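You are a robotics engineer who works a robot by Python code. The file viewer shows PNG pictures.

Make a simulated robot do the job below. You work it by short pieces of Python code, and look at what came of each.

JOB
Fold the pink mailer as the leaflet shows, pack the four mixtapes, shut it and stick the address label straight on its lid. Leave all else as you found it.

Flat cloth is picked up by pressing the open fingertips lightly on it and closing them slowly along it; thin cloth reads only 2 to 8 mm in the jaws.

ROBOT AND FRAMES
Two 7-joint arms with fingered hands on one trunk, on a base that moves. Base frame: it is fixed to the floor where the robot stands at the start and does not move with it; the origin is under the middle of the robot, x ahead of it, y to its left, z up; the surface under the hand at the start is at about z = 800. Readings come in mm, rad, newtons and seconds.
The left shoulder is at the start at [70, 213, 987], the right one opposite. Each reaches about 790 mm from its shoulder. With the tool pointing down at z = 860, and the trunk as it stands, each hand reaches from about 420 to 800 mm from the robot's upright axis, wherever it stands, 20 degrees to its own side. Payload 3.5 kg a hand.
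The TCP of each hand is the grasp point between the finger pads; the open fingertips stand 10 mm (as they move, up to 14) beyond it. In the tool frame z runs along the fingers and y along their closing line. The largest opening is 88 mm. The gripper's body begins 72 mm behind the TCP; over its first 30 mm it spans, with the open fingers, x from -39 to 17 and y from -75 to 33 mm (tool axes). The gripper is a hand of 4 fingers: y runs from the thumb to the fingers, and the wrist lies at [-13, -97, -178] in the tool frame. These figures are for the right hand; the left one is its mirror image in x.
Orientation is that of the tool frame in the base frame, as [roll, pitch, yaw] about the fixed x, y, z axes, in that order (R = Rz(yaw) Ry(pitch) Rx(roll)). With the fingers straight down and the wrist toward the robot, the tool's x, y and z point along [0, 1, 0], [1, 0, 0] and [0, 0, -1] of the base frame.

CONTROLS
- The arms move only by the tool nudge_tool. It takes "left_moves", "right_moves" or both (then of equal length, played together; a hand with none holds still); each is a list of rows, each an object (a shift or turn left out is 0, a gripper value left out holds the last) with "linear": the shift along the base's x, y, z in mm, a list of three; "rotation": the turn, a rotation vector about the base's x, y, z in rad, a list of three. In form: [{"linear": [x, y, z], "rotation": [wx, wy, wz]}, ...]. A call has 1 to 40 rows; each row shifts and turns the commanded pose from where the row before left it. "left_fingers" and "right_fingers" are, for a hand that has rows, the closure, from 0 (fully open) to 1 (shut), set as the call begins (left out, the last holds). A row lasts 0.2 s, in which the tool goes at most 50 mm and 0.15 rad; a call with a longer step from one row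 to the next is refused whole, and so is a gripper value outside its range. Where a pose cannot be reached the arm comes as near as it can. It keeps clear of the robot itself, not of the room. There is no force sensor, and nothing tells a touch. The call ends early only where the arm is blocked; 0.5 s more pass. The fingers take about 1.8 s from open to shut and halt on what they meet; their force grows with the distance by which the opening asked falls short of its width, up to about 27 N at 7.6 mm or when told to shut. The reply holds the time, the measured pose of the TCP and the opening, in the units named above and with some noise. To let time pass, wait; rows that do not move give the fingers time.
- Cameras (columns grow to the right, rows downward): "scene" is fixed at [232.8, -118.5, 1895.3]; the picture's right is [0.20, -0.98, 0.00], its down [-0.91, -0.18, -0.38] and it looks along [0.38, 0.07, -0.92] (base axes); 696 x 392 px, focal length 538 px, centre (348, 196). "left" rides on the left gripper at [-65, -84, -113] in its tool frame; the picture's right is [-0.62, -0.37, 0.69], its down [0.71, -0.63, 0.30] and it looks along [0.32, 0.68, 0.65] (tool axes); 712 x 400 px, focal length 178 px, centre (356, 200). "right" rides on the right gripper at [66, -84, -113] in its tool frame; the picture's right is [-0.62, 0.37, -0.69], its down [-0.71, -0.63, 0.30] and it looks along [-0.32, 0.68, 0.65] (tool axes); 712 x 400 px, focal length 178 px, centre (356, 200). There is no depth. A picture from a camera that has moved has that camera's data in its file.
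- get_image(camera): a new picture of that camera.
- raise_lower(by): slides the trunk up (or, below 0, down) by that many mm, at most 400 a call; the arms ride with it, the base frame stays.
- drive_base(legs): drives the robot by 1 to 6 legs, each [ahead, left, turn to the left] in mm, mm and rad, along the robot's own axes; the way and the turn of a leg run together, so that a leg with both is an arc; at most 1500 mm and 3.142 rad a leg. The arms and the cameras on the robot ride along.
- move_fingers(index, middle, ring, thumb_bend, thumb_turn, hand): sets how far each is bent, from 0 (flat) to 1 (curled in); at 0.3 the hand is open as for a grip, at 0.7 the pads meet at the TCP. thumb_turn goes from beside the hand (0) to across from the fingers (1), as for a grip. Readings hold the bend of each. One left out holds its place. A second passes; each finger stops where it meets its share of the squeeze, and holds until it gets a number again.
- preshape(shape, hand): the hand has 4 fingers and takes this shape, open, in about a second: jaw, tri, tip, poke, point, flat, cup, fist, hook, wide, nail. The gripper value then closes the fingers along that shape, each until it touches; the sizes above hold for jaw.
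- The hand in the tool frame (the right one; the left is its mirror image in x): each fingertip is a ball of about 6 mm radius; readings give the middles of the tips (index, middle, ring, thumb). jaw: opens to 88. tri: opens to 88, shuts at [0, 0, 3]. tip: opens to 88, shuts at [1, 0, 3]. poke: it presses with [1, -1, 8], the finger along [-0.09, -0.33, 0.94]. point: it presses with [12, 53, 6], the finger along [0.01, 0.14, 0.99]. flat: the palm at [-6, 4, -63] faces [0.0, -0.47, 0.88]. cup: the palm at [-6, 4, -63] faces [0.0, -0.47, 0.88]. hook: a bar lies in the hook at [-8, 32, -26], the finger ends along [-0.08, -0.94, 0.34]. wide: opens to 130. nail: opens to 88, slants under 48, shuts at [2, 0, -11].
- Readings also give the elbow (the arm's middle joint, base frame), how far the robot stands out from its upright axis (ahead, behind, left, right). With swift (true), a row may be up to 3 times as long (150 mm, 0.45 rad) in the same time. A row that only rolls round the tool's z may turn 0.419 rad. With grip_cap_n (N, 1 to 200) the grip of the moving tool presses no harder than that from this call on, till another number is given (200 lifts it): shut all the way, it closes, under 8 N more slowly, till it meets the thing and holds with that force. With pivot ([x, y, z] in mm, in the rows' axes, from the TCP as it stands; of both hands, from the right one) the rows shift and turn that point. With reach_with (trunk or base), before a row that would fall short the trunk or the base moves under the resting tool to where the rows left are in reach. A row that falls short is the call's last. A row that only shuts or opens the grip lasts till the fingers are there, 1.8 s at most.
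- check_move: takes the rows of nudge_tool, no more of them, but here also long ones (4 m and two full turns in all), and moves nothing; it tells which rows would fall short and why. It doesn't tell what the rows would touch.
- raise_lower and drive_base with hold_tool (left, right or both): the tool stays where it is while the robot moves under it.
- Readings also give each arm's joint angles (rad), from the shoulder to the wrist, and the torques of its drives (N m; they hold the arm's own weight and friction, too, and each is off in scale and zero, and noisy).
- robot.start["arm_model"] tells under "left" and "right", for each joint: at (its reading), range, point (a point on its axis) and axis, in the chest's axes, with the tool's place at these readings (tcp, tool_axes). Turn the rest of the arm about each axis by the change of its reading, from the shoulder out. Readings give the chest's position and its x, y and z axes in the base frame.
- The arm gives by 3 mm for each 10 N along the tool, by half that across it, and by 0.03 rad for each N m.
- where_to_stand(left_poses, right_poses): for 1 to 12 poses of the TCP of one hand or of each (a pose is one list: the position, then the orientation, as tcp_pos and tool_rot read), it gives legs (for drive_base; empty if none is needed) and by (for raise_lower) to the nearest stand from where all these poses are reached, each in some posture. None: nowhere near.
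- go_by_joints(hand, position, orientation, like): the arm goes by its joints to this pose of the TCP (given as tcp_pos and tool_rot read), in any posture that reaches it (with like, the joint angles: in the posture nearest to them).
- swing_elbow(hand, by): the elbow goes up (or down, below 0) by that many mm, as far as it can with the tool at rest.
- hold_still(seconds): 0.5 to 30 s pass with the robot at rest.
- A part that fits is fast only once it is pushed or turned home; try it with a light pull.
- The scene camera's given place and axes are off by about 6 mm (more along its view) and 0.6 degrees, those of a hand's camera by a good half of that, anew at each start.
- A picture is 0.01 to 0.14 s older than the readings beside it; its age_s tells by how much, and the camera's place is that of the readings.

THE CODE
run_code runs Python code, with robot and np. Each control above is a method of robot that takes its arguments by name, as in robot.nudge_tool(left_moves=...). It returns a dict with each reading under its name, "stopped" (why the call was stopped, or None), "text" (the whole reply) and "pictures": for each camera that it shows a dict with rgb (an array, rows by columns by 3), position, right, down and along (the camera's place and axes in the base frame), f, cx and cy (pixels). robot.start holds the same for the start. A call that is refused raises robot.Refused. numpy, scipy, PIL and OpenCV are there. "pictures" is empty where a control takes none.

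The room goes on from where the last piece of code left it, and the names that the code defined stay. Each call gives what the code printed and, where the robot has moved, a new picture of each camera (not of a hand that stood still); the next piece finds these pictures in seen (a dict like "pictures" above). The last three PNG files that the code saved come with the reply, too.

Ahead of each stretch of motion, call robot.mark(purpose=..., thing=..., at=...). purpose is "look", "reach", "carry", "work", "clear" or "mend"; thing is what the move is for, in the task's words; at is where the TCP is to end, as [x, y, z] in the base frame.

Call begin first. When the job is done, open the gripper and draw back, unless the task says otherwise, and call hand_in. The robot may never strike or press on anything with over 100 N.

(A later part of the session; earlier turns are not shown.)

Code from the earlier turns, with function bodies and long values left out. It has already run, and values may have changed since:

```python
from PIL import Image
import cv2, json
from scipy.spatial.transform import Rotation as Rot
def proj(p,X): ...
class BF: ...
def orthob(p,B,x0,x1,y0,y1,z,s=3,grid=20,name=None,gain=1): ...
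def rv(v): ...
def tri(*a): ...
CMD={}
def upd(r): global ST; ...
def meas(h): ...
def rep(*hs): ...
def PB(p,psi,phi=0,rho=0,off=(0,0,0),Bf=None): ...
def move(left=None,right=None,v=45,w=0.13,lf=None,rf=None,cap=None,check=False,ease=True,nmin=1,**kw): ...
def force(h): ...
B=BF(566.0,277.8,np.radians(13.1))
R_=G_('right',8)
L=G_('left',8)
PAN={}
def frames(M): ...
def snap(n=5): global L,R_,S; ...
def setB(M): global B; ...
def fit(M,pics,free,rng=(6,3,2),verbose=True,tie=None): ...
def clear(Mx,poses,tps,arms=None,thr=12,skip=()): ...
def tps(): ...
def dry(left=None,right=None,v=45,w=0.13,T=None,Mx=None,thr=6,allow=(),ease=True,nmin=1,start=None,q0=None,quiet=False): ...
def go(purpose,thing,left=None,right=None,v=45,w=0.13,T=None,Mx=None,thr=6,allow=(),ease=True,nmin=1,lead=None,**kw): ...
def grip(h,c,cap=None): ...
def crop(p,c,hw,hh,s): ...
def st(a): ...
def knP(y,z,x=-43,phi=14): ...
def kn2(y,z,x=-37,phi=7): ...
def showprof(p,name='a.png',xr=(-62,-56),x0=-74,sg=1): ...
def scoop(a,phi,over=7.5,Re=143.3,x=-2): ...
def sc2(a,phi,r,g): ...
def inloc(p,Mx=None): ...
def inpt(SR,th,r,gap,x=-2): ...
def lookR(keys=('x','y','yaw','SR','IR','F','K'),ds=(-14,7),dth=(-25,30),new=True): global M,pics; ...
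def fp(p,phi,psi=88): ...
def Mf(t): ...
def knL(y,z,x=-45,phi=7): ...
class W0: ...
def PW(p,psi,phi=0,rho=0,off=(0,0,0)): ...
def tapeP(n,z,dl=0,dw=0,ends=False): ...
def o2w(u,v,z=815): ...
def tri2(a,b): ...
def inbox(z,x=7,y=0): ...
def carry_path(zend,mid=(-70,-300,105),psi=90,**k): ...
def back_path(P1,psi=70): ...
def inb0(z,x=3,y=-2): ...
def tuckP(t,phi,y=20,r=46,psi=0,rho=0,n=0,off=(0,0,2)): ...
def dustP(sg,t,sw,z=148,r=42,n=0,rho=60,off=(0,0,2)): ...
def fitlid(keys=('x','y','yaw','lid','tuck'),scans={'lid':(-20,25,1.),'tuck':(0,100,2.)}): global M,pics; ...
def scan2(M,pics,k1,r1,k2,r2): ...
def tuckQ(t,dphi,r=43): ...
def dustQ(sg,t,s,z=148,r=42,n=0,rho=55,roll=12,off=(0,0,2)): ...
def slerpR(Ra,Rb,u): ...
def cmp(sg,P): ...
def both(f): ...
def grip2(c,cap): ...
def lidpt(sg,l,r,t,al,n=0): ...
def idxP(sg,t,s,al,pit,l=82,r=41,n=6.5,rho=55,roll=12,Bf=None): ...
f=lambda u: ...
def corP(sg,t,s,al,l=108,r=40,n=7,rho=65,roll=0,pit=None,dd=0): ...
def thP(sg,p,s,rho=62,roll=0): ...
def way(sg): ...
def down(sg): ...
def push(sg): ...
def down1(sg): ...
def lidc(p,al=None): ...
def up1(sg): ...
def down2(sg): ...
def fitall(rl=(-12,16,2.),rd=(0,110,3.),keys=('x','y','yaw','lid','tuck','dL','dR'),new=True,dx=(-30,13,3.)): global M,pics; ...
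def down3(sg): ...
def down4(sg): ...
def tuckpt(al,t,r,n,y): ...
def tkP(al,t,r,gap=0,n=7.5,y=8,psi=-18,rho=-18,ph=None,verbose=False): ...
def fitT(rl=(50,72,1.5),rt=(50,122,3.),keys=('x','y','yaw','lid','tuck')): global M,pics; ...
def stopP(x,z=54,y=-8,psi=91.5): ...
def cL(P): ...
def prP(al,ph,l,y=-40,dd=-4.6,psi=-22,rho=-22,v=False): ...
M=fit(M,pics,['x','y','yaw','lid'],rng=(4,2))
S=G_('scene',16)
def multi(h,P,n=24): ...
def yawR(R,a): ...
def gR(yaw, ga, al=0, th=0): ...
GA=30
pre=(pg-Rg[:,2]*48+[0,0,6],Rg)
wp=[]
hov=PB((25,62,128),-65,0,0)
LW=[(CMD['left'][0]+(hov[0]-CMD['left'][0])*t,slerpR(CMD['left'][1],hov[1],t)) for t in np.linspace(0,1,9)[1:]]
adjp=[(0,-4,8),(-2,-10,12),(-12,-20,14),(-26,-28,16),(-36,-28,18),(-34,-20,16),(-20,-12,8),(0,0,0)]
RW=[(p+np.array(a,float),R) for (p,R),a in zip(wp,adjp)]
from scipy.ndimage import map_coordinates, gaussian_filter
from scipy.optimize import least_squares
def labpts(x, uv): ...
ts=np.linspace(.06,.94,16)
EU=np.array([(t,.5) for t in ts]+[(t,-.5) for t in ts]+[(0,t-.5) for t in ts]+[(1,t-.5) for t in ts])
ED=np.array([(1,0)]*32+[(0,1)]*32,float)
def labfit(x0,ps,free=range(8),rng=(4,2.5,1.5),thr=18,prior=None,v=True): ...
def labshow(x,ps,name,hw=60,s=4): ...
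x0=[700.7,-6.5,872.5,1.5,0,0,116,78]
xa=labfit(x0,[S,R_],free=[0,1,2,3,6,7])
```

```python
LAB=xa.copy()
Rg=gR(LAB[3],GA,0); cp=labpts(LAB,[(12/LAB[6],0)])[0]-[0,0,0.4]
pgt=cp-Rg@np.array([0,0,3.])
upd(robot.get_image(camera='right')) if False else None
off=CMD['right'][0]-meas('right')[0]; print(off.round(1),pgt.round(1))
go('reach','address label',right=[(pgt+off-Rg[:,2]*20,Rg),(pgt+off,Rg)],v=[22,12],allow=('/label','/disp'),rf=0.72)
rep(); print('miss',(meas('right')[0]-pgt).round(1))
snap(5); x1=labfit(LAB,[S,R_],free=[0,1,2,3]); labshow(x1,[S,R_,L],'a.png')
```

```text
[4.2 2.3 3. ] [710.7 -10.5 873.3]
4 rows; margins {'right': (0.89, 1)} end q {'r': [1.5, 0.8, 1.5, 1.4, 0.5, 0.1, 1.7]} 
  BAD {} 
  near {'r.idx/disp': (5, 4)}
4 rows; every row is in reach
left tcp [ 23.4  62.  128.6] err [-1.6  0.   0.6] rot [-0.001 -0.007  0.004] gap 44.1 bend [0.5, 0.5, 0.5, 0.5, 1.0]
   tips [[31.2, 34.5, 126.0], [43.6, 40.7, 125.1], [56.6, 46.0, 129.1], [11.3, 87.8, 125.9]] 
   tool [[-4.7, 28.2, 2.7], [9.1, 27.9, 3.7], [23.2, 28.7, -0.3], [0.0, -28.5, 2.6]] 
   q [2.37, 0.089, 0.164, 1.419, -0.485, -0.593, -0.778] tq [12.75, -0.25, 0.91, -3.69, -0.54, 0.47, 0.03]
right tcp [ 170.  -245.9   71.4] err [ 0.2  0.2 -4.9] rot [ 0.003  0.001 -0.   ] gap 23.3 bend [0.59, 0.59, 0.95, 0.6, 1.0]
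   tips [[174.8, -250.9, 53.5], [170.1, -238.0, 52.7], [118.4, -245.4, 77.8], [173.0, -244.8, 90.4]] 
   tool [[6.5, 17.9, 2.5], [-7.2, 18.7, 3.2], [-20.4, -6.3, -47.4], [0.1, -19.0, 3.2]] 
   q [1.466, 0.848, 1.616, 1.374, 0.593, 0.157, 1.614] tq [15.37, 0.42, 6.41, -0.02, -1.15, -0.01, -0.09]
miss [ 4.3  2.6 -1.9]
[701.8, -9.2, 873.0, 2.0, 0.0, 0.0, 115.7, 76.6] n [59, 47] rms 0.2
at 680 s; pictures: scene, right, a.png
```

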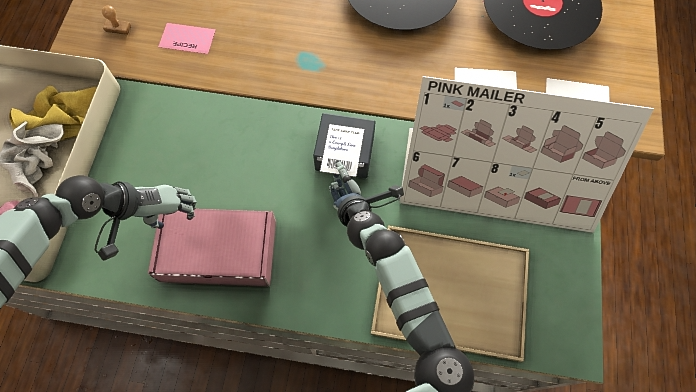

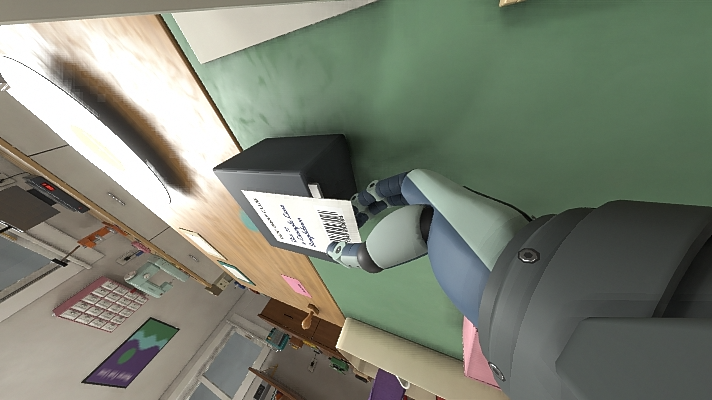

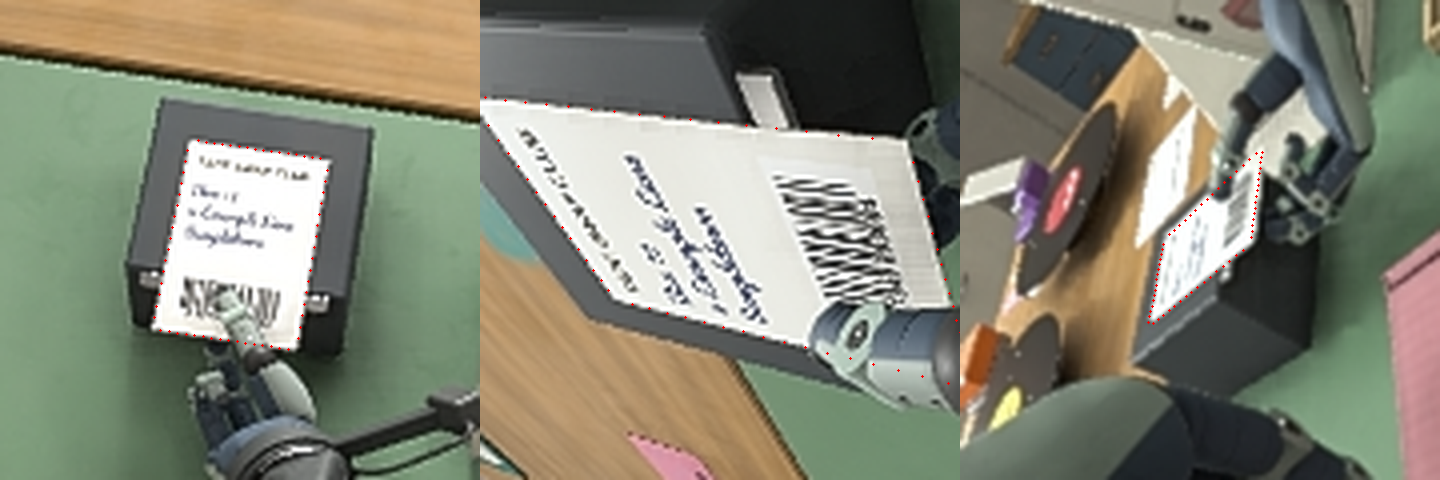

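```python
go('reach','address label',right=[(CMD['right'][0]+[-4.0,-2.2,1.4],Rg)],v=12,allow=('/label','/disp'))
print('miss',(meas('right')[0]-pgt).round(1))
grip('right',1.0,9); rep()
snap(5); x1=labfit(LAB,[S,R_],free=range(6)); labshow(x1,[S,R_,L],'a.png',hw=70)
```

```text
1 rows; margins {'right': (0.87, 1)} end q {'r': [1.5, 0.9, 1.6, 1.4, 0.6, 0.2, 1.6]} 
  BAD {} 
  near {'r.idx/label': (4, 1), 'r.mid/label': (5, 1), 'r.idx/disp': (10, 1)}
1 rows; every row is in reach
miss [-0.9 -0.7 -0.1]
left tcp [ 24.   62.8 127.7] err [-1.   0.8 -0.3] rot [-0.001 -0.007  0.005] gap 44.1 bend [0.5, 0.5, 0.5, 0.5, 1.0]
   tips [[31.9, 35.3, 125.1], [44.2, 41.5, 124.2], [57.3, 46.8, 128.2], [11.9, 88.6, 125.0]] 
   tool [[-4.7, 28.2, 2.7], [9.1, 27.9, 3.7], [23.2, 28.7, -0.3], [0.0, -28.5, 2.6]] 
   q [2.37, 0.089, 0.164, 1.419, -0.485, -0.593, -0.777] tq [12.5, -0.25, 0.93, -3.87, -0.55, 0.43, 0.04]
right tcp [ 164.5 -248.    73.5] err [-1.  -0.3 -4.2] rot [ 0.004 -0.    -0.001] gap 0.0 bend [0.7, 0.7, 0.95, 0.7, 1.0]
   tips [[171.3, -252.8, 69.2], [164.0, -240.2, 68.1], [112.9, -247.4, 79.8], [167.1, -246.5, 80.0]] 
   tool [[7.1, 4.3, 4.4], [-7.3, 5.4, 2.5], [-20.4, -6.3, -47.4], [-0.3, -6.5, 3.0]] 
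   q [1.47, 0.866, 1.618, 1.403, 0.599, 0.164, 1.621] tq [14.25, 0.32, 6.06, -0.2, -0.8, -0.05, -0.1]
[700.5, -9.3, 875.1, 2.1, 0.3, -0.4, 115.7, 76.6] n [60, 53] rms 0.33
at 682 s; pictures: scene, right, a.png
```

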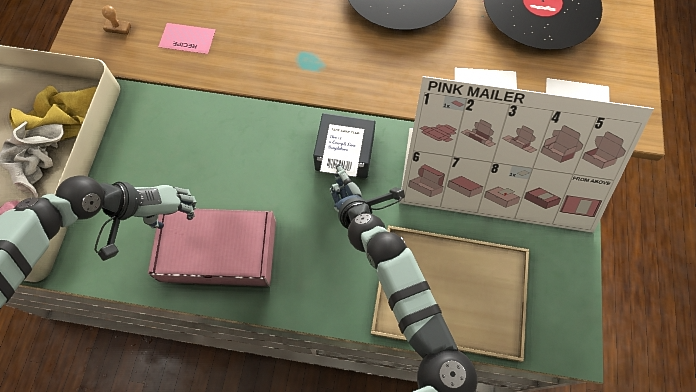

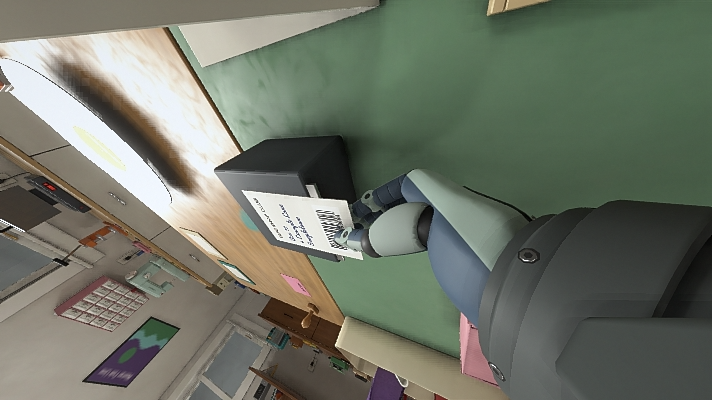

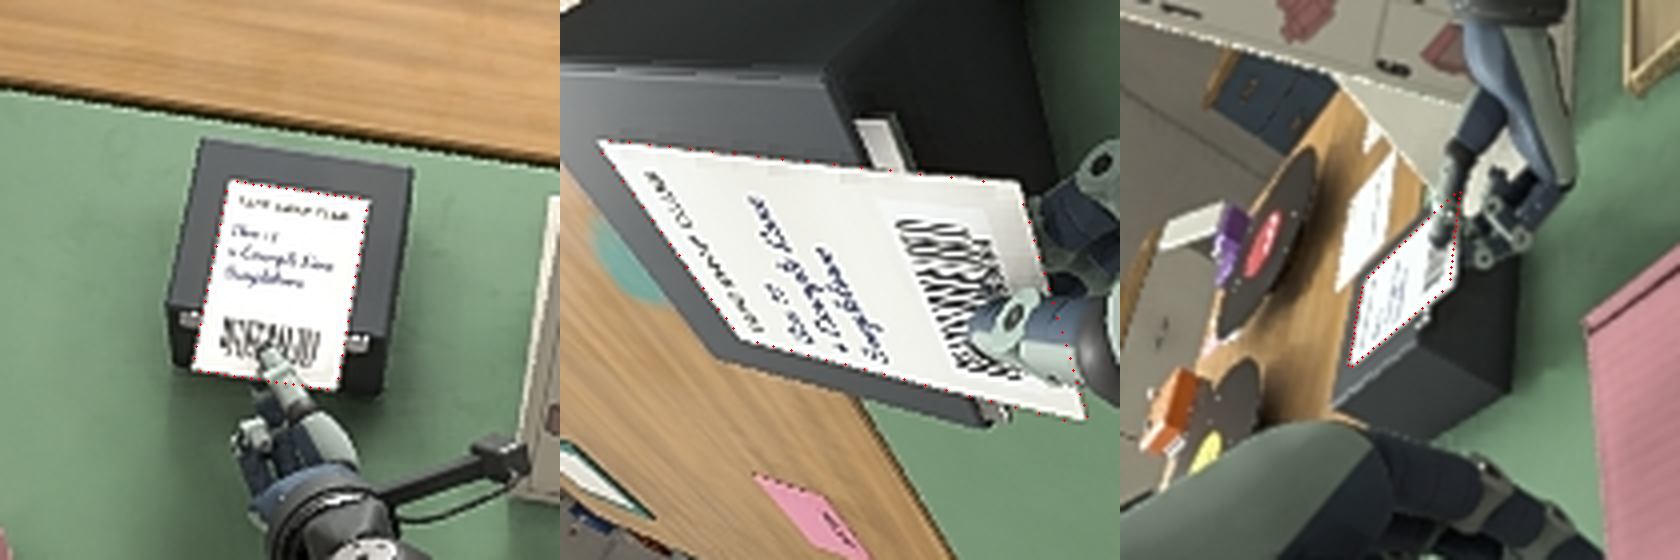

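```python
go('work','address label',right=[(CMD['right'][0]+[0.5,0,14],Rg)],v=6,allow=('/label','/disp'))
rep(); print(force('right'))
snap(5); x2=x1.copy(); x2[2]+=14; x2[4]=6; x2=labfit(x2,[S,R_],free=range(6),rng=(8,5,3,2)); labshow(x2,[S,R_,L],'a.png',hw=70)
```

```text
3 rows; margins {'right': (0.86, 3)} end q {'r': [1.6, 0.9, 1.5, 1.4, 0.6, 0.1, 1.7]} 
  BAD {} 
  near {'r.idx/label': (-7, 1), 'r.mid/label': (-7, 2), 'r.thumb/label': (8, 1), 'r.idx/disp': (9, 1)}
3 rows; every row is in reach
left tcp [ 23.8  62.9 127.8] err [-1.2  0.9 -0.2] rot [ 0.002 -0.007  0.003] gap 44.1 bend [0.5, 0.5, 0.5, 0.5, 1.0]
   tips [[31.6, 35.4, 125.1], [44.0, 41.5, 124.2], [57.0, 46.8, 128.3], [11.7, 88.7, 125.2]] 
   tool [[-4.7, 28.2, 2.7], [9.1, 27.9, 3.7], [23.2, 28.7, -0.3], [0.0, -28.5, 2.6]] 
   q [2.37, 0.089, 0.164, 1.419, -0.485, -0.593, -0.778] tq [12.44, -0.13, 0.96, -3.91, -0.56, 0.38, 0.05]
right tcp [ 164.6 -247.3   88.4] err [-1.4  0.5 -3.3] rot [ 0.004  0.001 -0.004] gap 0.0 bend [0.7, 0.71, 1.0, 0.7, 1.0]
   tips [[169.4, -252.6, 83.7], [164.1, -239.5, 83.0], [106.9, -248.1, 94.6], [166.0, -247.0, 92.9]] 
   tool [[6.8, 4.7, 2.4], [-7.3, 5.4, 2.5], [-21.3, -6.2, -53.6], [0.3, -4.5, 1.4]] 
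   q [1.499, 0.867, 1.623, 1.414, 0.634, 0.164, 1.641] tq [14.47, 0.07, 6.46, -0.11, -1.2, -0.03, -0.12]
(array([ 1.6, -0.1, -0.7]), array([ 0.35, -0.47,  0.84, -0.36,  0.23, -0.14, -0.06]))
[697.9, -8.9, 891.2, 3.4, 7.4, 0.6, 115.7, 76.6] n [60, 50] rms 0.37
at 683 s; pictures: scene, right, a.png
```

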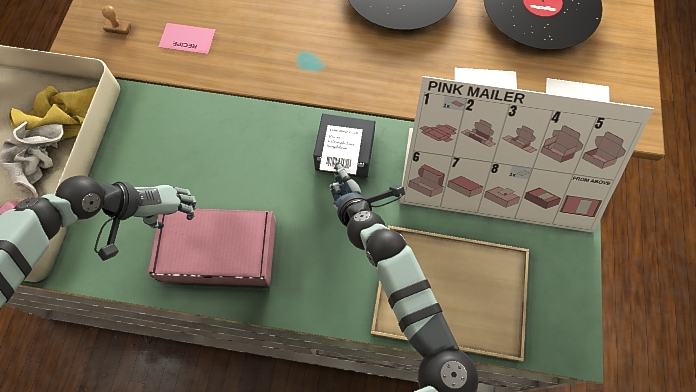

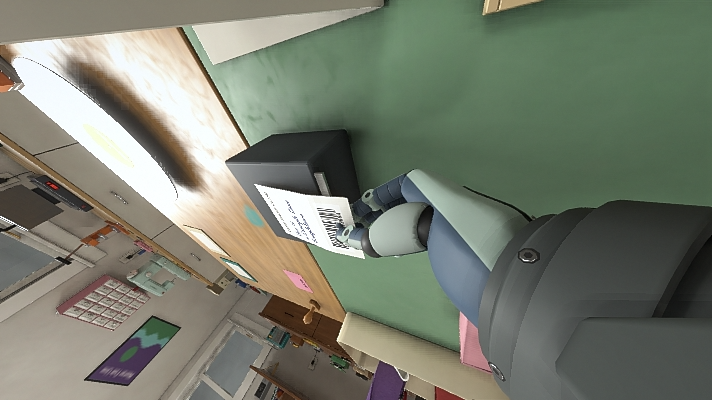

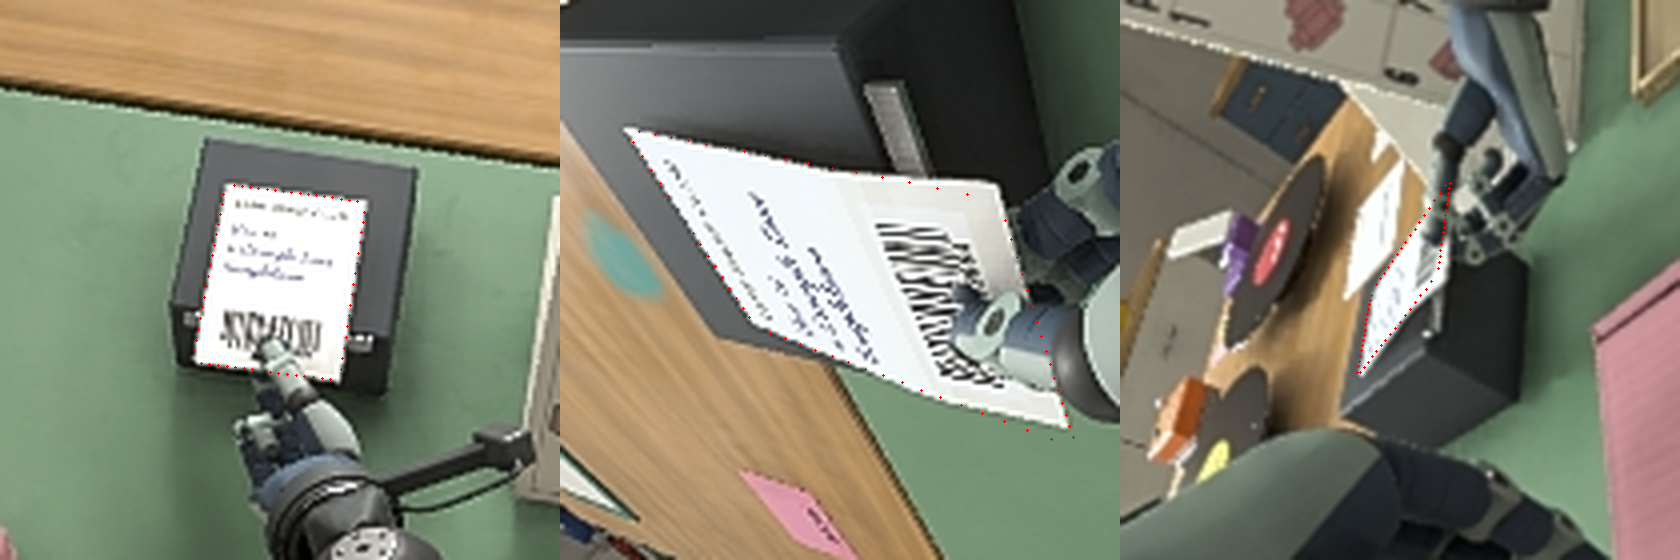

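```python
p0=CMD['right'][0]
go('carry','address label',right=[(p0+[-4,1,26],Rg),(p0+[-50,26,62],gR(4,GA,0))],v=[16,26],allow=('/label',))
rep()
snap(5)
Image.fromarray(np.hstack([crop(p,meas('right')[0]+[35,0,-10],80,80,4) for p in (S,R_,L)])).save('a.png')
```

```text
5 rows; margins {'right': (0.7, 5)} end q {'r': [1.7, 0.9, 1.5, 1.7, 0.8, 0.2, 1.8]} 
  BAD {} 
  near {'r.idx/label': (-3, 1), 'r.mid/label': (0, 1)}
5 rows; every row is in reach
left tcp [ 24.   63.  127.7] err [-1.   1.  -0.3] rot [ 0.002 -0.007  0.005] gap 44.1 bend [0.5, 0.5, 0.5, 0.5, 1.0]
   tips [[31.8, 35.5, 125.0], [44.1, 41.6, 124.1], [57.2, 46.9, 128.2], [11.8, 88.7, 125.1]] 
   tool [[-4.7, 28.2, 2.7], [9.1, 27.9, 3.7], [23.2, 28.7, -0.3], [0.0, -28.5, 2.6]] 
   q [2.368, 0.089, 0.164, 1.417, -0.485, -0.593, -0.777] tq [12.54, -0.26, 0.88, -3.79, -0.55, 0.47, 0.03]
right tcp [ 117.5 -213.9  152. ] err [-3.3  0.3 -1.7] rot [ 0.004  0.002 -0.005] gap 0.0 bend [0.7, 0.71, 1.0, 0.7, 1.0]
   tips [[122.5, -219.1, 147.3], [116.7, -206.2, 146.6], [58.4, -217.3, 156.0], [118.9, -213.6, 156.5]] 
   tool [[6.8, 4.7, 2.4], [-7.3, 5.4, 2.5], [-21.6, -3.9, -55.1], [0.3, -4.5, 1.4]] 
   q [1.634, 0.93, 1.667, 1.67, 0.82, 0.23, 1.819] tq [13.13, -0.66, 6.47, -0.25, -1.18, 0.18, -0.07]
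at 685 s; pictures: scene, right, a.png
```

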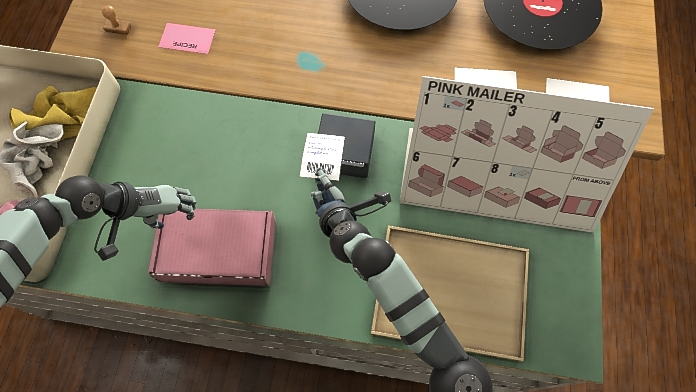

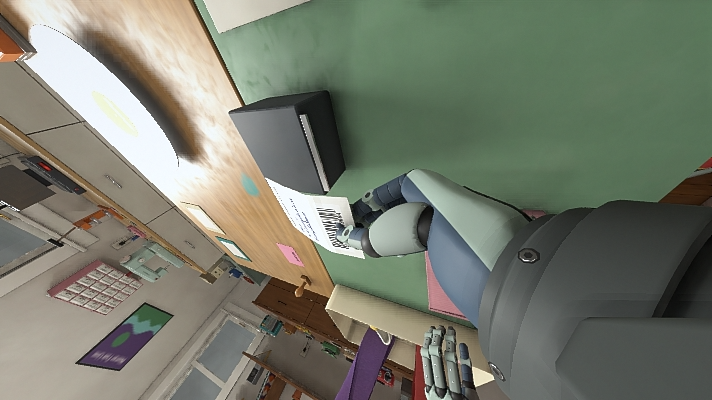

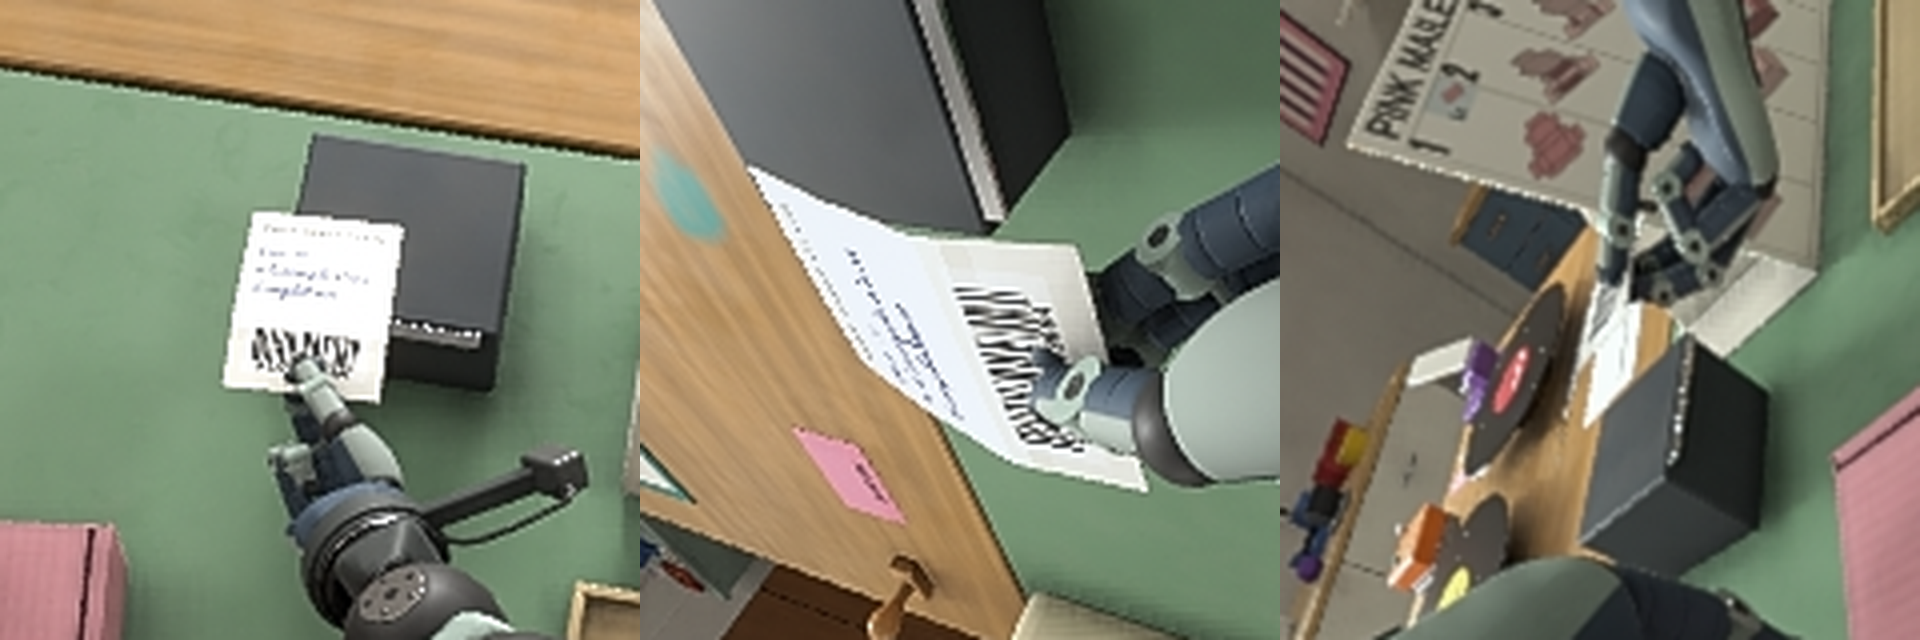

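```python
def labpts(x,uv):
    R=rv([0,0,np.radians(x[3])])@rv([0,np.radians(x[4]),0])@rv([np.radians(x[5]),0,0])
    uv=np.array(uv,float); a1,a2,s1,s2=(x[8:12] if len(x)>8 else (0,0,1/3,2/3)); a1=np.radians(a1); a2=a1+np.radians(a2)
    u=uv[:,0]; l0=np.minimum(u,s1); l1=np.clip(u,s1,s2)-s1; l2=np.maximum(u,s2)-s2
    X=(l0+l1*np.cos(a1)+l2*np.cos(a2))*x[6]; Z=-(l1*np.sin(a1)+l2*np.sin(a2))*x[6]
    return np.array(x[:3])+np.c_[X,uv[:,1]*x[7],Z]@R.T
pm,Rm=meas('right')
# starting guess from the picture corners
for nm,a,b in (('FR',(381,402),(1075-640,243)),('BR',(403,226),(750-640,168)),('BL',(251,211),(872-640,372)),('FL',(223,386),(1146-640,490))):
    cc=pm+[35,0,-10]; o=[np.array([int(proj(p,cc[None])[0][0]-80),int(proj(p,cc[None])[0][1]-80)]) for p in (S,R_)]
    ua=o[0]+np.array(a)/4; ub=o[1]+np.array(b)/4
    print(nm,tri((S,*ua),(R_,*ub)))
```

```text
FR (array([654.1, -22. , 949. ]), [0.1, 0.1])
BR (array([762.4, -10.5, 926. ]), [1.1, 1.1])
BL (array([754.1,  67.1, 928.1]), [1.3, 1.3])
FL (array([648.1,  54.5, 949. ]), [0.6, 0.6])
at 685 s; pictures: none, as the robot has not moved
```

```python
x3=np.array([651,16.3,949,5.5,0,0,115.2,76.5,15,5,1/3,2/3])
x3=labfit(x3,[S,R_],free=[0,1,2,3,4,5,8,9],rng=(5,3,2),thr=12)
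x3b=labfit(x3,[S,R_],free=[0,1,2,3,4,5,8,9,10],rng=(2,1.5),thr=12); print(x3b[10:])
labshow(x3,[S,R_,L],'a.png',hw=70)
M=fit(M,[S,L],['x','y','yaw','lid'],rng=(4,3,2)); Ms=fit(M,[S],['x','y','yaw'],rng=(3,2)); Ml=fit(M,[L],['x','y','yaw'],rng=(3,2))
print({k:np.round(PAN['lid'][k],1).tolist() for k in ('poly',)})
T_=frames(M)['lid']; lp=np.c_[PAN['lid']['poly'],np.zeros(len(PAN['lid']['poly']))]@T_[0].T+T_[1]; print(B.l(lp).round(1))
orthob(S,B,-90,90,-135,135,72,s=4,grid=20,name='b.png'); orthob(L,B,-90,90,-135,135,72,s=4,grid=20,name='c.png');
```

```text
[650.4, 16.7, 949.7, 5.0, -0.2, 0.7, 115.2, 76.5, 16.5, 4.8, 0.3, 0.7] n [61, 55] rms 0.28
[650.4, 16.7, 949.8, 5.0, 0.0, 0.7, 115.2, 76.5, 16.4, 4.6, 0.3, 0.7] n [61, 55] rms 0.27
[0.33785529 0.66666667]
fit {'x': '507.1±0.1', 'y': '209.6±0.1', 'yaw': '9.0±0.1', 'lid': '90.6±0.2'} n [338, 392] med 0.49
fit {'x': '507.6±0.1', 'y': '210.7±0.2', 'yaw': '9.4±0.1'} n [361] med 0.35
fit {'x': '506.3±0.1', 'y': '209.4±0.1', 'yaw': '8.7±0.1'} n [397] med 0.55
{'poly': [[136.8, -101.0], [271.0, -101.0], [271.0, 101.0], [136.8, 101.0]]}
[[ 67.4 -99.4  70.3]
 [-66.8 -99.2  68.6]
 [-66.5 102.8  68.6]
 [ 67.7 102.6  70.3]]
at 685 s; pictures: a.png, b.png, c.png
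```

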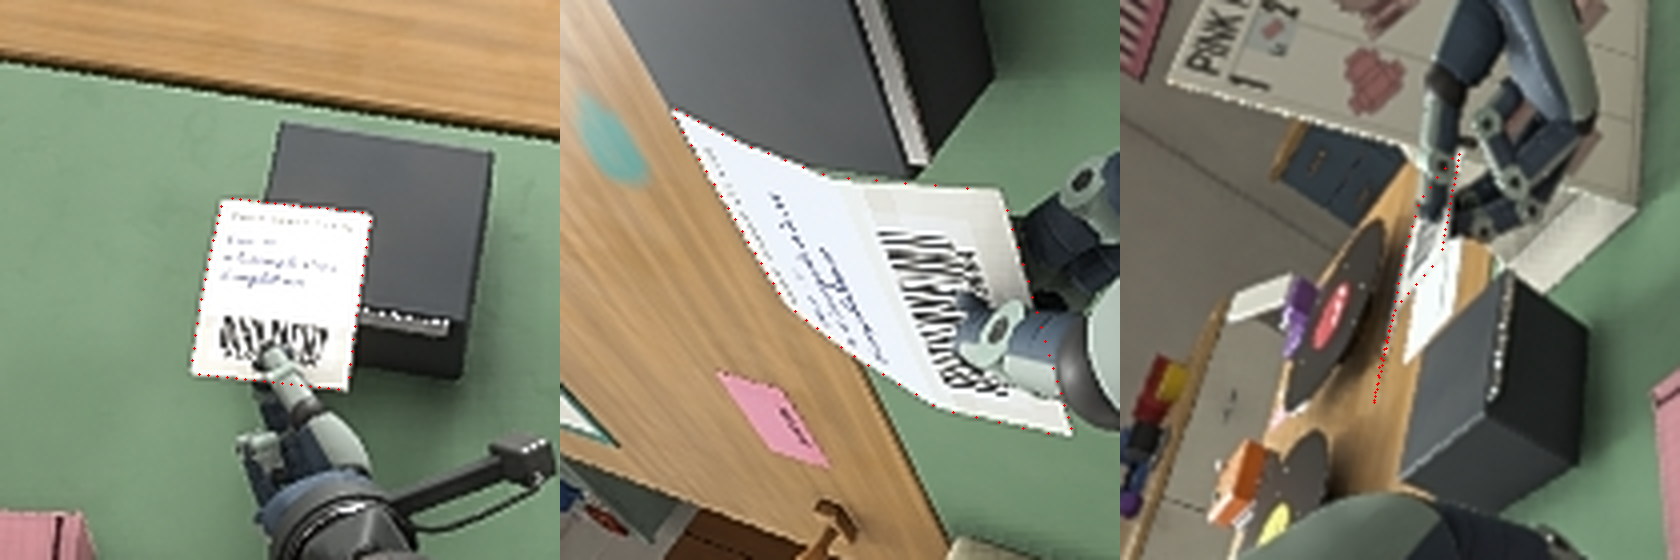

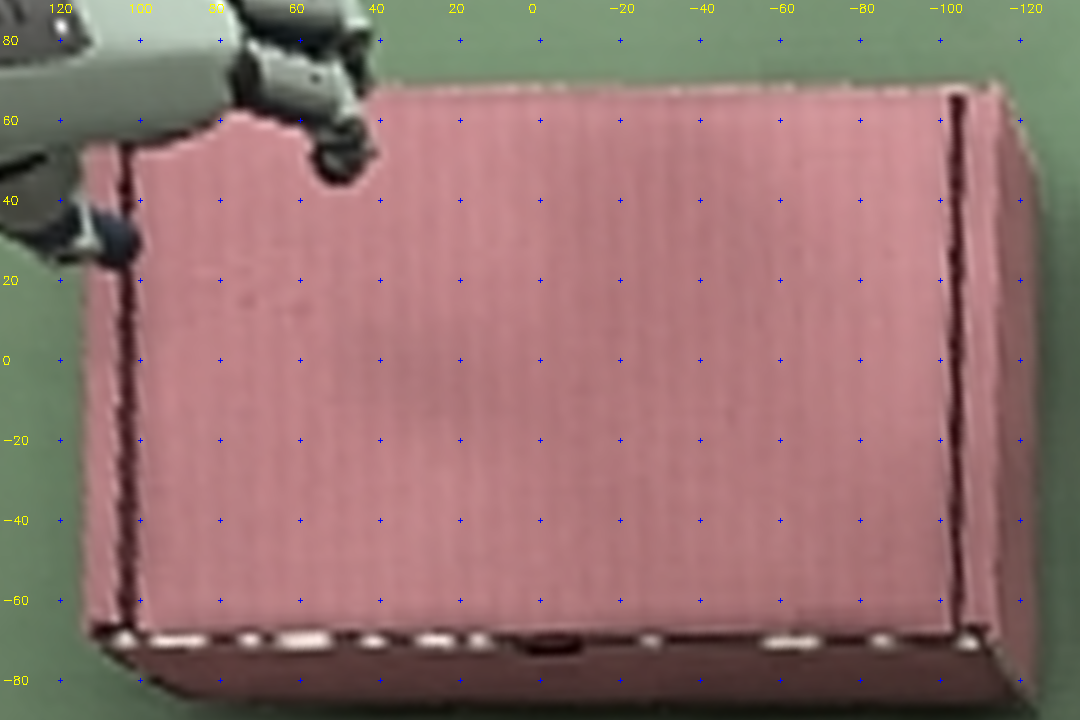

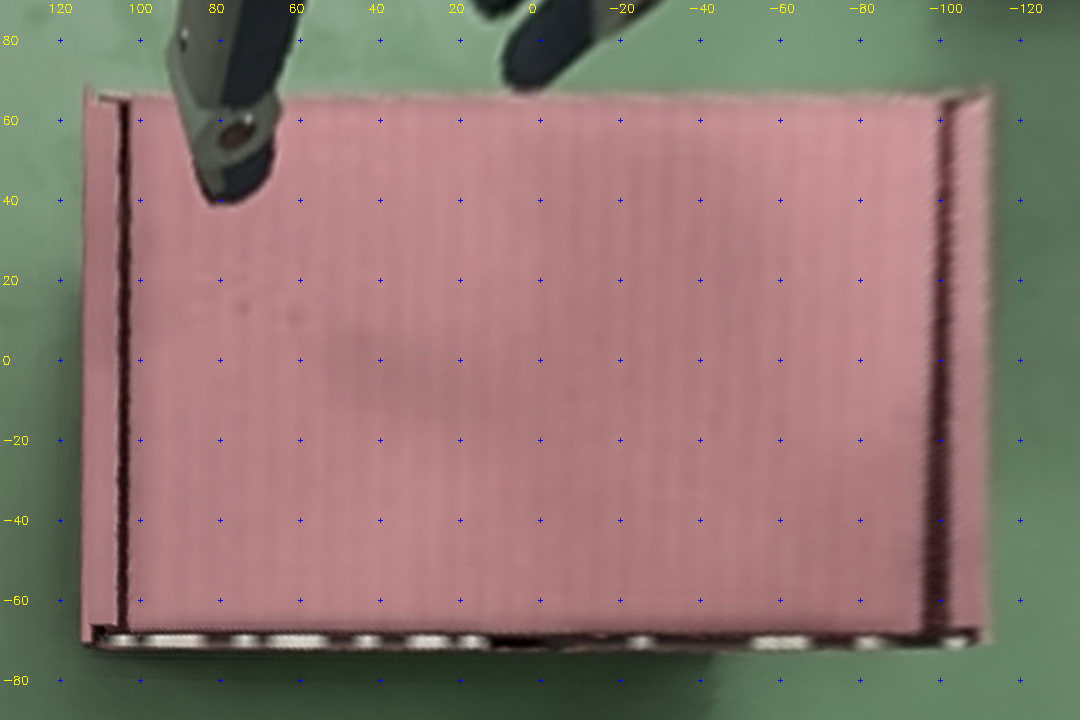

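```python
from scipy.optimize import minimize
setB(M); ZL=71.2   # lid top
def inhand(x):
    pm,Rm=meas('right'); R=rv([0,0,np.radians(x[3])])@rv([0,np.radians(x[4]),0])@rv([np.radians(x[5]),0,0])
    return Rm.T@(x[:3]-pm),Rm.T@R
hp,hR=inhand(x3); print('pinch on label',(hR.T@(np.array([0,0,2])-hp)).round(1))
SG=38.4; KK=4.3*180/np.pi
def shape(th,hf):
    # th: tilt of first strip, hf: height of label's front edge above the lid -> horizontal length, heights
    def Z(a): A=np.radians(th)+np.array([0,a[0],a[0]+a[1]]); return hf-np.cumsum(SG*np.sin(A)),A
    def E(a): z,_=Z(a); return (z[0]+z[1])/2+(z[1]+z[2])/2+KK/2*(a**2).sum()
    o=minimize(E,[.1,.05],constraints=[{'type':'ineq','fun':lambda a:Z(a)[0][1:]}]); z,A=Z(o.x)
    return (SG*np.cos(A)).sum(),z,np.degrees(A)
XF,YC=57.6,-18.5
def layP(th,hf,dx=0,dy=0,dyaw=0):
    ln,z,A=shape(th,hf); R=B.R@rv([0,0,np.radians(dyaw)])@rv([0,np.radians(th),0])
    p=B.w((XF+dx,YC+dy,ZL+hf))-B.R@rv([0,0,np.radians(dyaw)])@np.array([ln,0,0]); Rt=R@hR.T
    return p-Rt@hp,Rt
T0=tps()
for th,hf in ((10,52),(10,44),(14,38),(17,34),(20,31),(20,28),(23,28),(23,25)):
    P=layP(th,hf); ln,z,A=shape(th,hf)
    print(th,hf,round(ln,1),z.round(1),A.round(0),B.l(P[0]).round(1),clear(M,{'right':P},T0,None,14))
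```

```text
pinch on label [ 9.3 -1.   2.3]
10 52 105.7 [45.3 28.5  9.5] [10. 26. 30.] [-40.2 -20.5 124.1] {}
10 44 105.7 [37.3 20.5  1.5] [10. 26. 30.] [-40.2 -20.5 116.1] {'r.mid/F': 12, 'r.mid/lid': 13, 'r.mid/tuck': 14}
14 38 108.5 [28.7 14.3  0. ] [14. 22. 22.] [-43.  -20.5 109.6] {'r.mid/F': 9, 'r.mid/lid': 10, 'r.idx/F': 11, 'r.idx/lid': 11, 'r.mid/tuck': 11, 'r.idx/tuck': 12}
17 34 110.0 [22.8 10.3  0. ] [17. 19. 16.] [-44.5 -20.5 105.2] {'r.idx/F': 7, 'r.mid/F': 7, 'r.idx/lid': 8, 'r.mid/lid': 9, 'r.idx/tuck': 9, 'r.mid/tuck': 10}
20 31 110.7 [17.9  6.9  0. ] [20. 17. 10.] [-45.2 -20.5 101.8] {'r.idx/F': 5, 'r.mid/F': 7, 'r.idx/lid': 7, 'r.idx/tuck': 7, 'r.mid/lid': 8, 'r.mid/tuck': 9}
20 28 111.3 [14.9  5.1  0. ] [20. 15.  8.] [-45.8 -20.5  98.8] {'r.idx/F': 3, 'r.mid/F': 4, 'r.idx/lid': 4, 'r.idx/tuck': 5, 'r.mid/lid': 6, 'r.mid/tuck': 7}
23 28 110.8 [13.   3.6  0. ] [23. 14.  5.] [-45.4 -20.5  98.4] {'r.idx/F': 4, 'r.idx/lid': 5, 'r.mid/F': 6, 'r.idx/tuck': 6, 'r.mid/lid': 7, 'r.mid/tuck': 8}
23 25 111.2 [10.   1.8  0. ] [23. 12.  3.] [-45.8 -20.5  95.4] {'r.idx/F': 1, 'r.mid/F': 3, 'r.idx/lid': 3, 'r.idx/tuck': 3, 'r.mid/lid': 5, 'r.mid/tuck': 5}
at 685 s; pictures: none, as the robot has not moved
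```

```python
H=layP(10,55); H=(H[0]+[0,0,2.5],H[1]); p0,R0_=CMD['right']
mid1=(p0+(H[0]-p0)*np.array([.55,.35,0])+[0,0,2],slerpR(R0_,H[1],.4)); mid2=(H[0]+B.R@np.array([0,-22,14.]),slerpR(R0_,H[1],.9))
ok,q_,cur_=dry(right=[mid1,mid2,H,layP(10,43),layP(15,37),layP(20,32)],v=35)
ok2=move(right=[mid1,mid2,H,layP(10,43),layP(15,37),layP(20,32)],v=35,check=True)
if ok and ok2:
    go('carry','address label',right=[mid1,mid2,H],v=[34,34,18])
    rep(); snap(6)
    def guess(a1=16,a2=4.6):
        pm,Rm=meas('right'); e=Rot.from_matrix(Rm@hR).as_euler('ZYX',degrees=True); return np.r_[pm+Rm@hp,e,115.2,76.5,a1,a2,1/3,2/3]
    x4=labfit(guess(),[S,R_,L],free=[0,1,2,3,4,5,8,9],rng=(4,2.5,1.5),thr=12); labshow(x4,[S,R_,L],'a.png',hw=70)
    print(B.l(labpts(x4,[(0,.5),(0,-.5),(1,.5),(1,-.5)])).round(1), x4[3]-M['yaw'])
```

```text
11 rows; margins {'right': (0.24, 10)} end q {'r': [1.9, 0.5, 1.4, 2.1, 1.0, 0.2, 2.8]} 
  BAD {} 
  near {}
11 rows; every row is in reach
10 rows; margins {'right': (0.23, 9)} end q {'r': [2.0, 0.5, 1.4, 2.1, 1.0, 0.4, 2.8]} 
  BAD {} 
  near {}
10 rows; every row is in reach
left tcp [ 23.8  61.8 128. ] err [-2.   1.5  0. ] rot [ 0.001 -0.007  0.005] gap 44.1 bend [0.5, 0.5, 0.5, 0.5, 1.0]
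   tips [[31.7, 34.3, 125.3], [44.0, 40.5, 124.4], [57.1, 45.8, 128.5], [11.6, 87.6, 125.3]] 
   tool [[-4.7, 28.2, 2.7], [9.1, 27.9, 3.7], [23.2, 28.7, -0.3], [0.0, -28.5, 2.6]] 
   q [2.367, 0.089, 0.164, 1.419, -0.485, -0.592, -0.778] tq [12.78, -0.07, 0.89, -3.7, -0.55, 0.46, 0.03]
right tcp [-41.  -20.4 125.7] err [-0.8  0.  -3.9] rot [ 0.002 -0.006  0.001] gap 0.0 bend [0.7, 0.71, 1.0, 0.7, 1.0]
   tips [[-36.6, -25.3, 120.2], [-43.3, -12.9, 120.6], [-98.2, -28.0, 139.8], [-37.9, -19.4, 129.1]] 
   tool [[6.8, 4.7, 2.4], [-7.3, 5.4, 2.5], [-21.6, -3.9, -55.1], [0.3, -3.9, 2.7]] 
   q [1.784, 0.513, 1.606, 2.154, 1.216, 0.454, 2.726] tq [12.17, 0.33, 5.68, -1.32, -0.47, 0.39, -0.06]
[461.0, 181.9, 925.9, 8.0, 9.4, -0.7, 115.2, 76.5, 16.1, 4.8, 0.3, 0.7] n [58, 48, 52] rms 0.52
[[-49.3  18.1 125.4]
 [-50.5 -58.4 126.4]
 [ 56.3  16.   83.2]
 [ 55.2 -60.5  84.1]] -1.0014324778516706
at 688 s; pictures: scene, right, a.png
```

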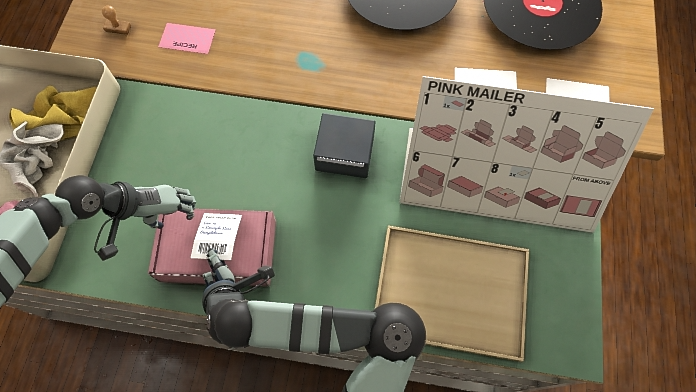

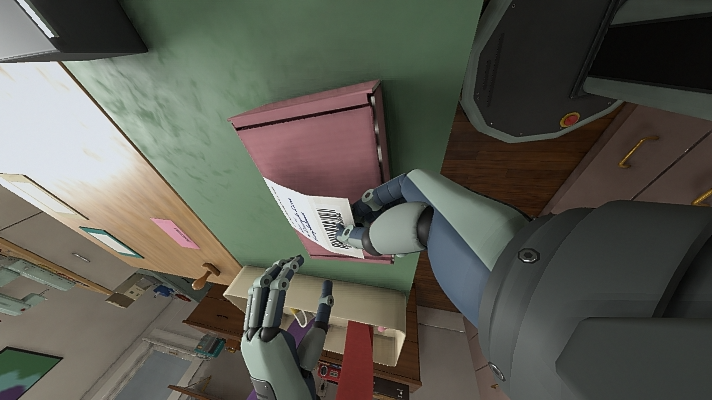

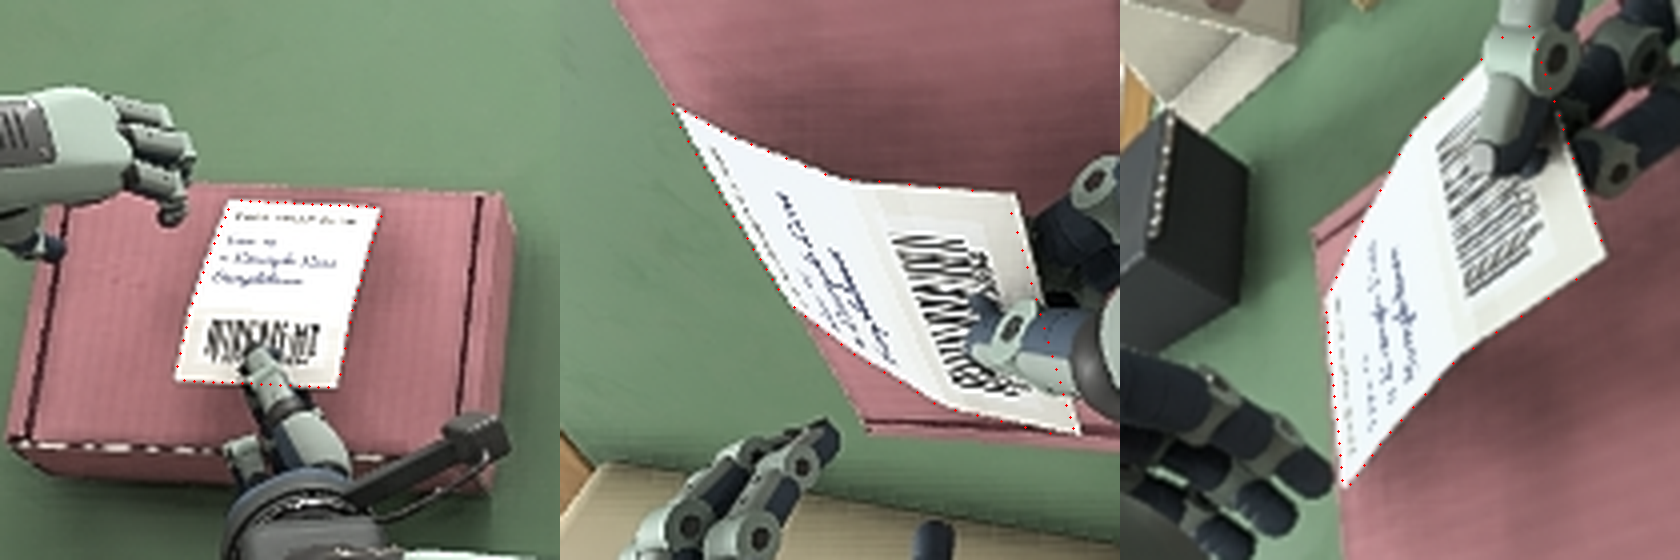

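```python
for nm,p in (('S',S),('R',R_),('L',L)):
    Mi=fit(M,[p],['x','y','yaw'],rng=(3,2),verbose=False); Bi=BF(Mi['x'],Mi['y'],np.radians(Mi['yaw']))
    xi=labfit(x4,[p],free=[0,1,3],rng=(2,1.5),thr=12,v=False)
    print(nm,[round(Mi[k],1) for k in ('x','y','yaw')],'label yaw rel',round(xi[3]-Mi['yaw'],2),Bi.l(labpts(xi,[(0,0),(1,0)])).round(1).tolist())
xs=labfit(x4,[S,R_],free=[0,1,2,3,4,5,8,9],rng=(2,1.5),thr=12)
print(B.l(labpts(xs,[(0,0),(1,0)])).round(1), B.l(labpts(guess(),[(0,0),(1,0)])).round(1), guess()[3:6].round(1))
orthob(S,B,-90,90,-135,135,80,s=4,grid=20,name='b.png');
```

```text
S [507.9, 210.9, 9.4] label yaw rel -0.96 [[-51.0, -20.3, 125.9], [54.6, -22.4, 83.6]]
R [506.8, 207.8, 9.0] label yaw rel -0.73 [[-50.6, -18.2, 125.9], [55.1, -19.8, 83.6]]
L [507.2, 211.0, 9.1] label yaw rel -0.93 [[-49.8, -21.8, 125.9], [55.8, -23.8, 83.6]]
[460.8, 183.4, 923.8, 8.1, 8.7, -0.5, 115.2, 76.5, 16.8, 4.3, 0.3, 0.7] n [57, 51] rms 0.25
[[-49.9 -18.6 123.8]
 [ 56.1 -20.4  82.5]] [[-48.9 -18.5 124.7]
 [ 56.7 -18.3  82.3]] [9.1 9.7 0.1]
at 688 s; pictures: b.png
```

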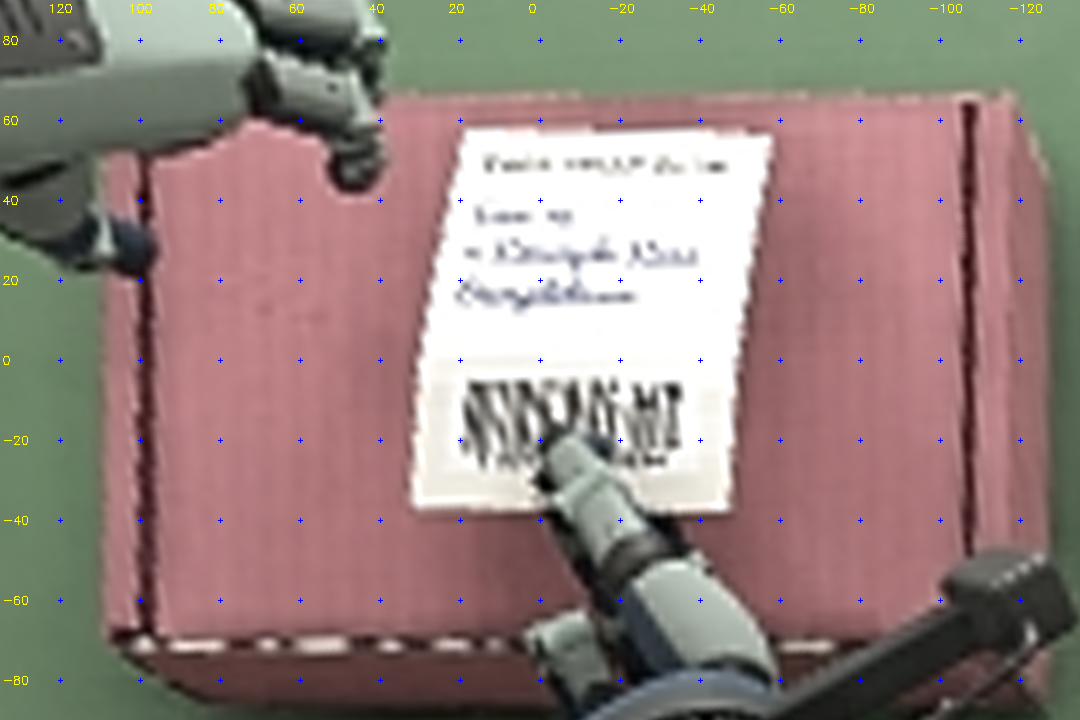

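```python
print({k:np.round(PAN[k]['poly'],1).tolist() for k in ('tuck','dL')})
M.update(x=507.3,y=209.8,yaw=9.15); setB(M)
xm=x4.copy(); xm[:3]=B.w((-50.3,-19.6,124.6)); xm[3:6]=[M['yaw']-0.88,9.2,-0.6]
hp,hR=inhand(xm); offR=CMD['right'][0]-meas('right')[0]; print(offR.round(1))
def lay(th,hf): P=layP(th,hf); return P[0]+offR,P[1]
def lP(x,y,z,psi=-80): return PB((x,y,z),psi,0,0)
RWp=[lay(10,50),lay(10,43),lay(15,37.5),lay(20,33)]
l0=CMD['left']; lt=lP(35,-14,108)
LWp=[(l0[0]+(lt[0]-l0[0])*np.array([t,t,t*t]),slerpR(l0[1],lt[1],t)) for t in (.25,.5,.75,1)]
go('carry','address label',left=LWp,right=RWp,v=14,w=0.05,lf=0.55)
rep(); snap(6)
x5=labfit(guess(-3,-6),[S,R_,L],free=[0,1,2,3,4,5,8,9],rng=(4,2.5,1.5),thr=12); labshow(x5,[S,R_,L],'a.png',hw=70)
print(B.l(labpts(x5,[(0,0),(1/3,0),(2/3,0),(1,.5),(1,-.5)])).round(1), x5[3]-M['yaw'])
```

```text
{'tuck': [[271.0, -97.0], [313.0, -97.0], [325.0, -92.0], [332.0, -79.0], [332.0, 79.0], [325.0, 92.0], [313.0, 97.0], [271.0, 97.0]], 'dL': [[139.0, 101.0], [142.0, 115.0], [150.0, 128.0], [165.0, 143.0], [182.0, 154.0], [198.0, 162.0], [244.0, 162.0], [264.0, 101.0]]}
[0.8 0.1 3.9]
7 rows; margins {'left': (0.42, 7), 'right': (0.28, 6)} end q {'l': [2.1, 0.0, 0.4, 1.1, -0.4, -0.8, -0.9], 'r': [1.9, 0.5, 1.4, 2.1, 1.0, 0.2, 2.7]} 
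  BAD {} 
  near {}
7 rows; every row is in reach
left tcp [ 35.3 -12.9 106.7] err [ 0.3  1.1 -1.3] rot [-0.003  0.001  0.001] gap 40.0 bend [0.52, 0.52, 0.52, 0.52, 1.0]
   tips [[34.4, -38.9, 103.7], [48.4, -37.7, 104.0], [62.3, -36.1, 106.8], [30.9, 12.6, 105.0]] 
   tool [[-5.4, 25.5, 3.1], [8.6, 26.7, 2.8], [22.5, 27.6, -0.1], [0.1, -25.9, 1.6]] 
   q [2.152, -0.017, 0.286, 1.105, -0.553, -0.77, -0.82] tq [14.08, 2.18, 0.95, -3.9, -0.63, 0.37, -0.01]
right tcp [-42.  -18.7 103.6] err [ 0.7  0.7 -3.9] rot [ 0.    -0.005 -0.004] gap 0.0 bend [0.7, 0.71, 1.0, 0.7, 1.0]
   tips [[-38.6, -23.4, 97.3], [-45.2, -11.1, 99.1], [-95.5, -26.8, 127.8], [-38.3, -17.6, 106.4]] 
   tool [[6.8, 4.7, 2.4], [-7.3, 5.4, 2.5], [-21.6, -3.9, -55.1], [0.3, -3.9, 2.7]] 
   q [1.759, 0.517, 1.614, 2.054, 1.192, 0.267, 2.691] tq [12.8, -0.36, 6.04, -1.06, -0.53, 0.26, -0.07]
[460.2, 184.5, 904.8, 8.5, 19.1, 0.5, 115.2, 76.5, -1.7, -1.4, 0.3, 0.7] n [50, 47, 49] rms 0.55
[[-50.5 -17.5 104.8]
 [-14.3 -17.9  92.2]
 [ 22.4 -18.4  80.8]
 [ 59.9  19.4  70.5]
 [ 58.7 -57.1  69.8]] -0.6880594122522048
at 690 s; pictures: scene, right, left, a.png
```

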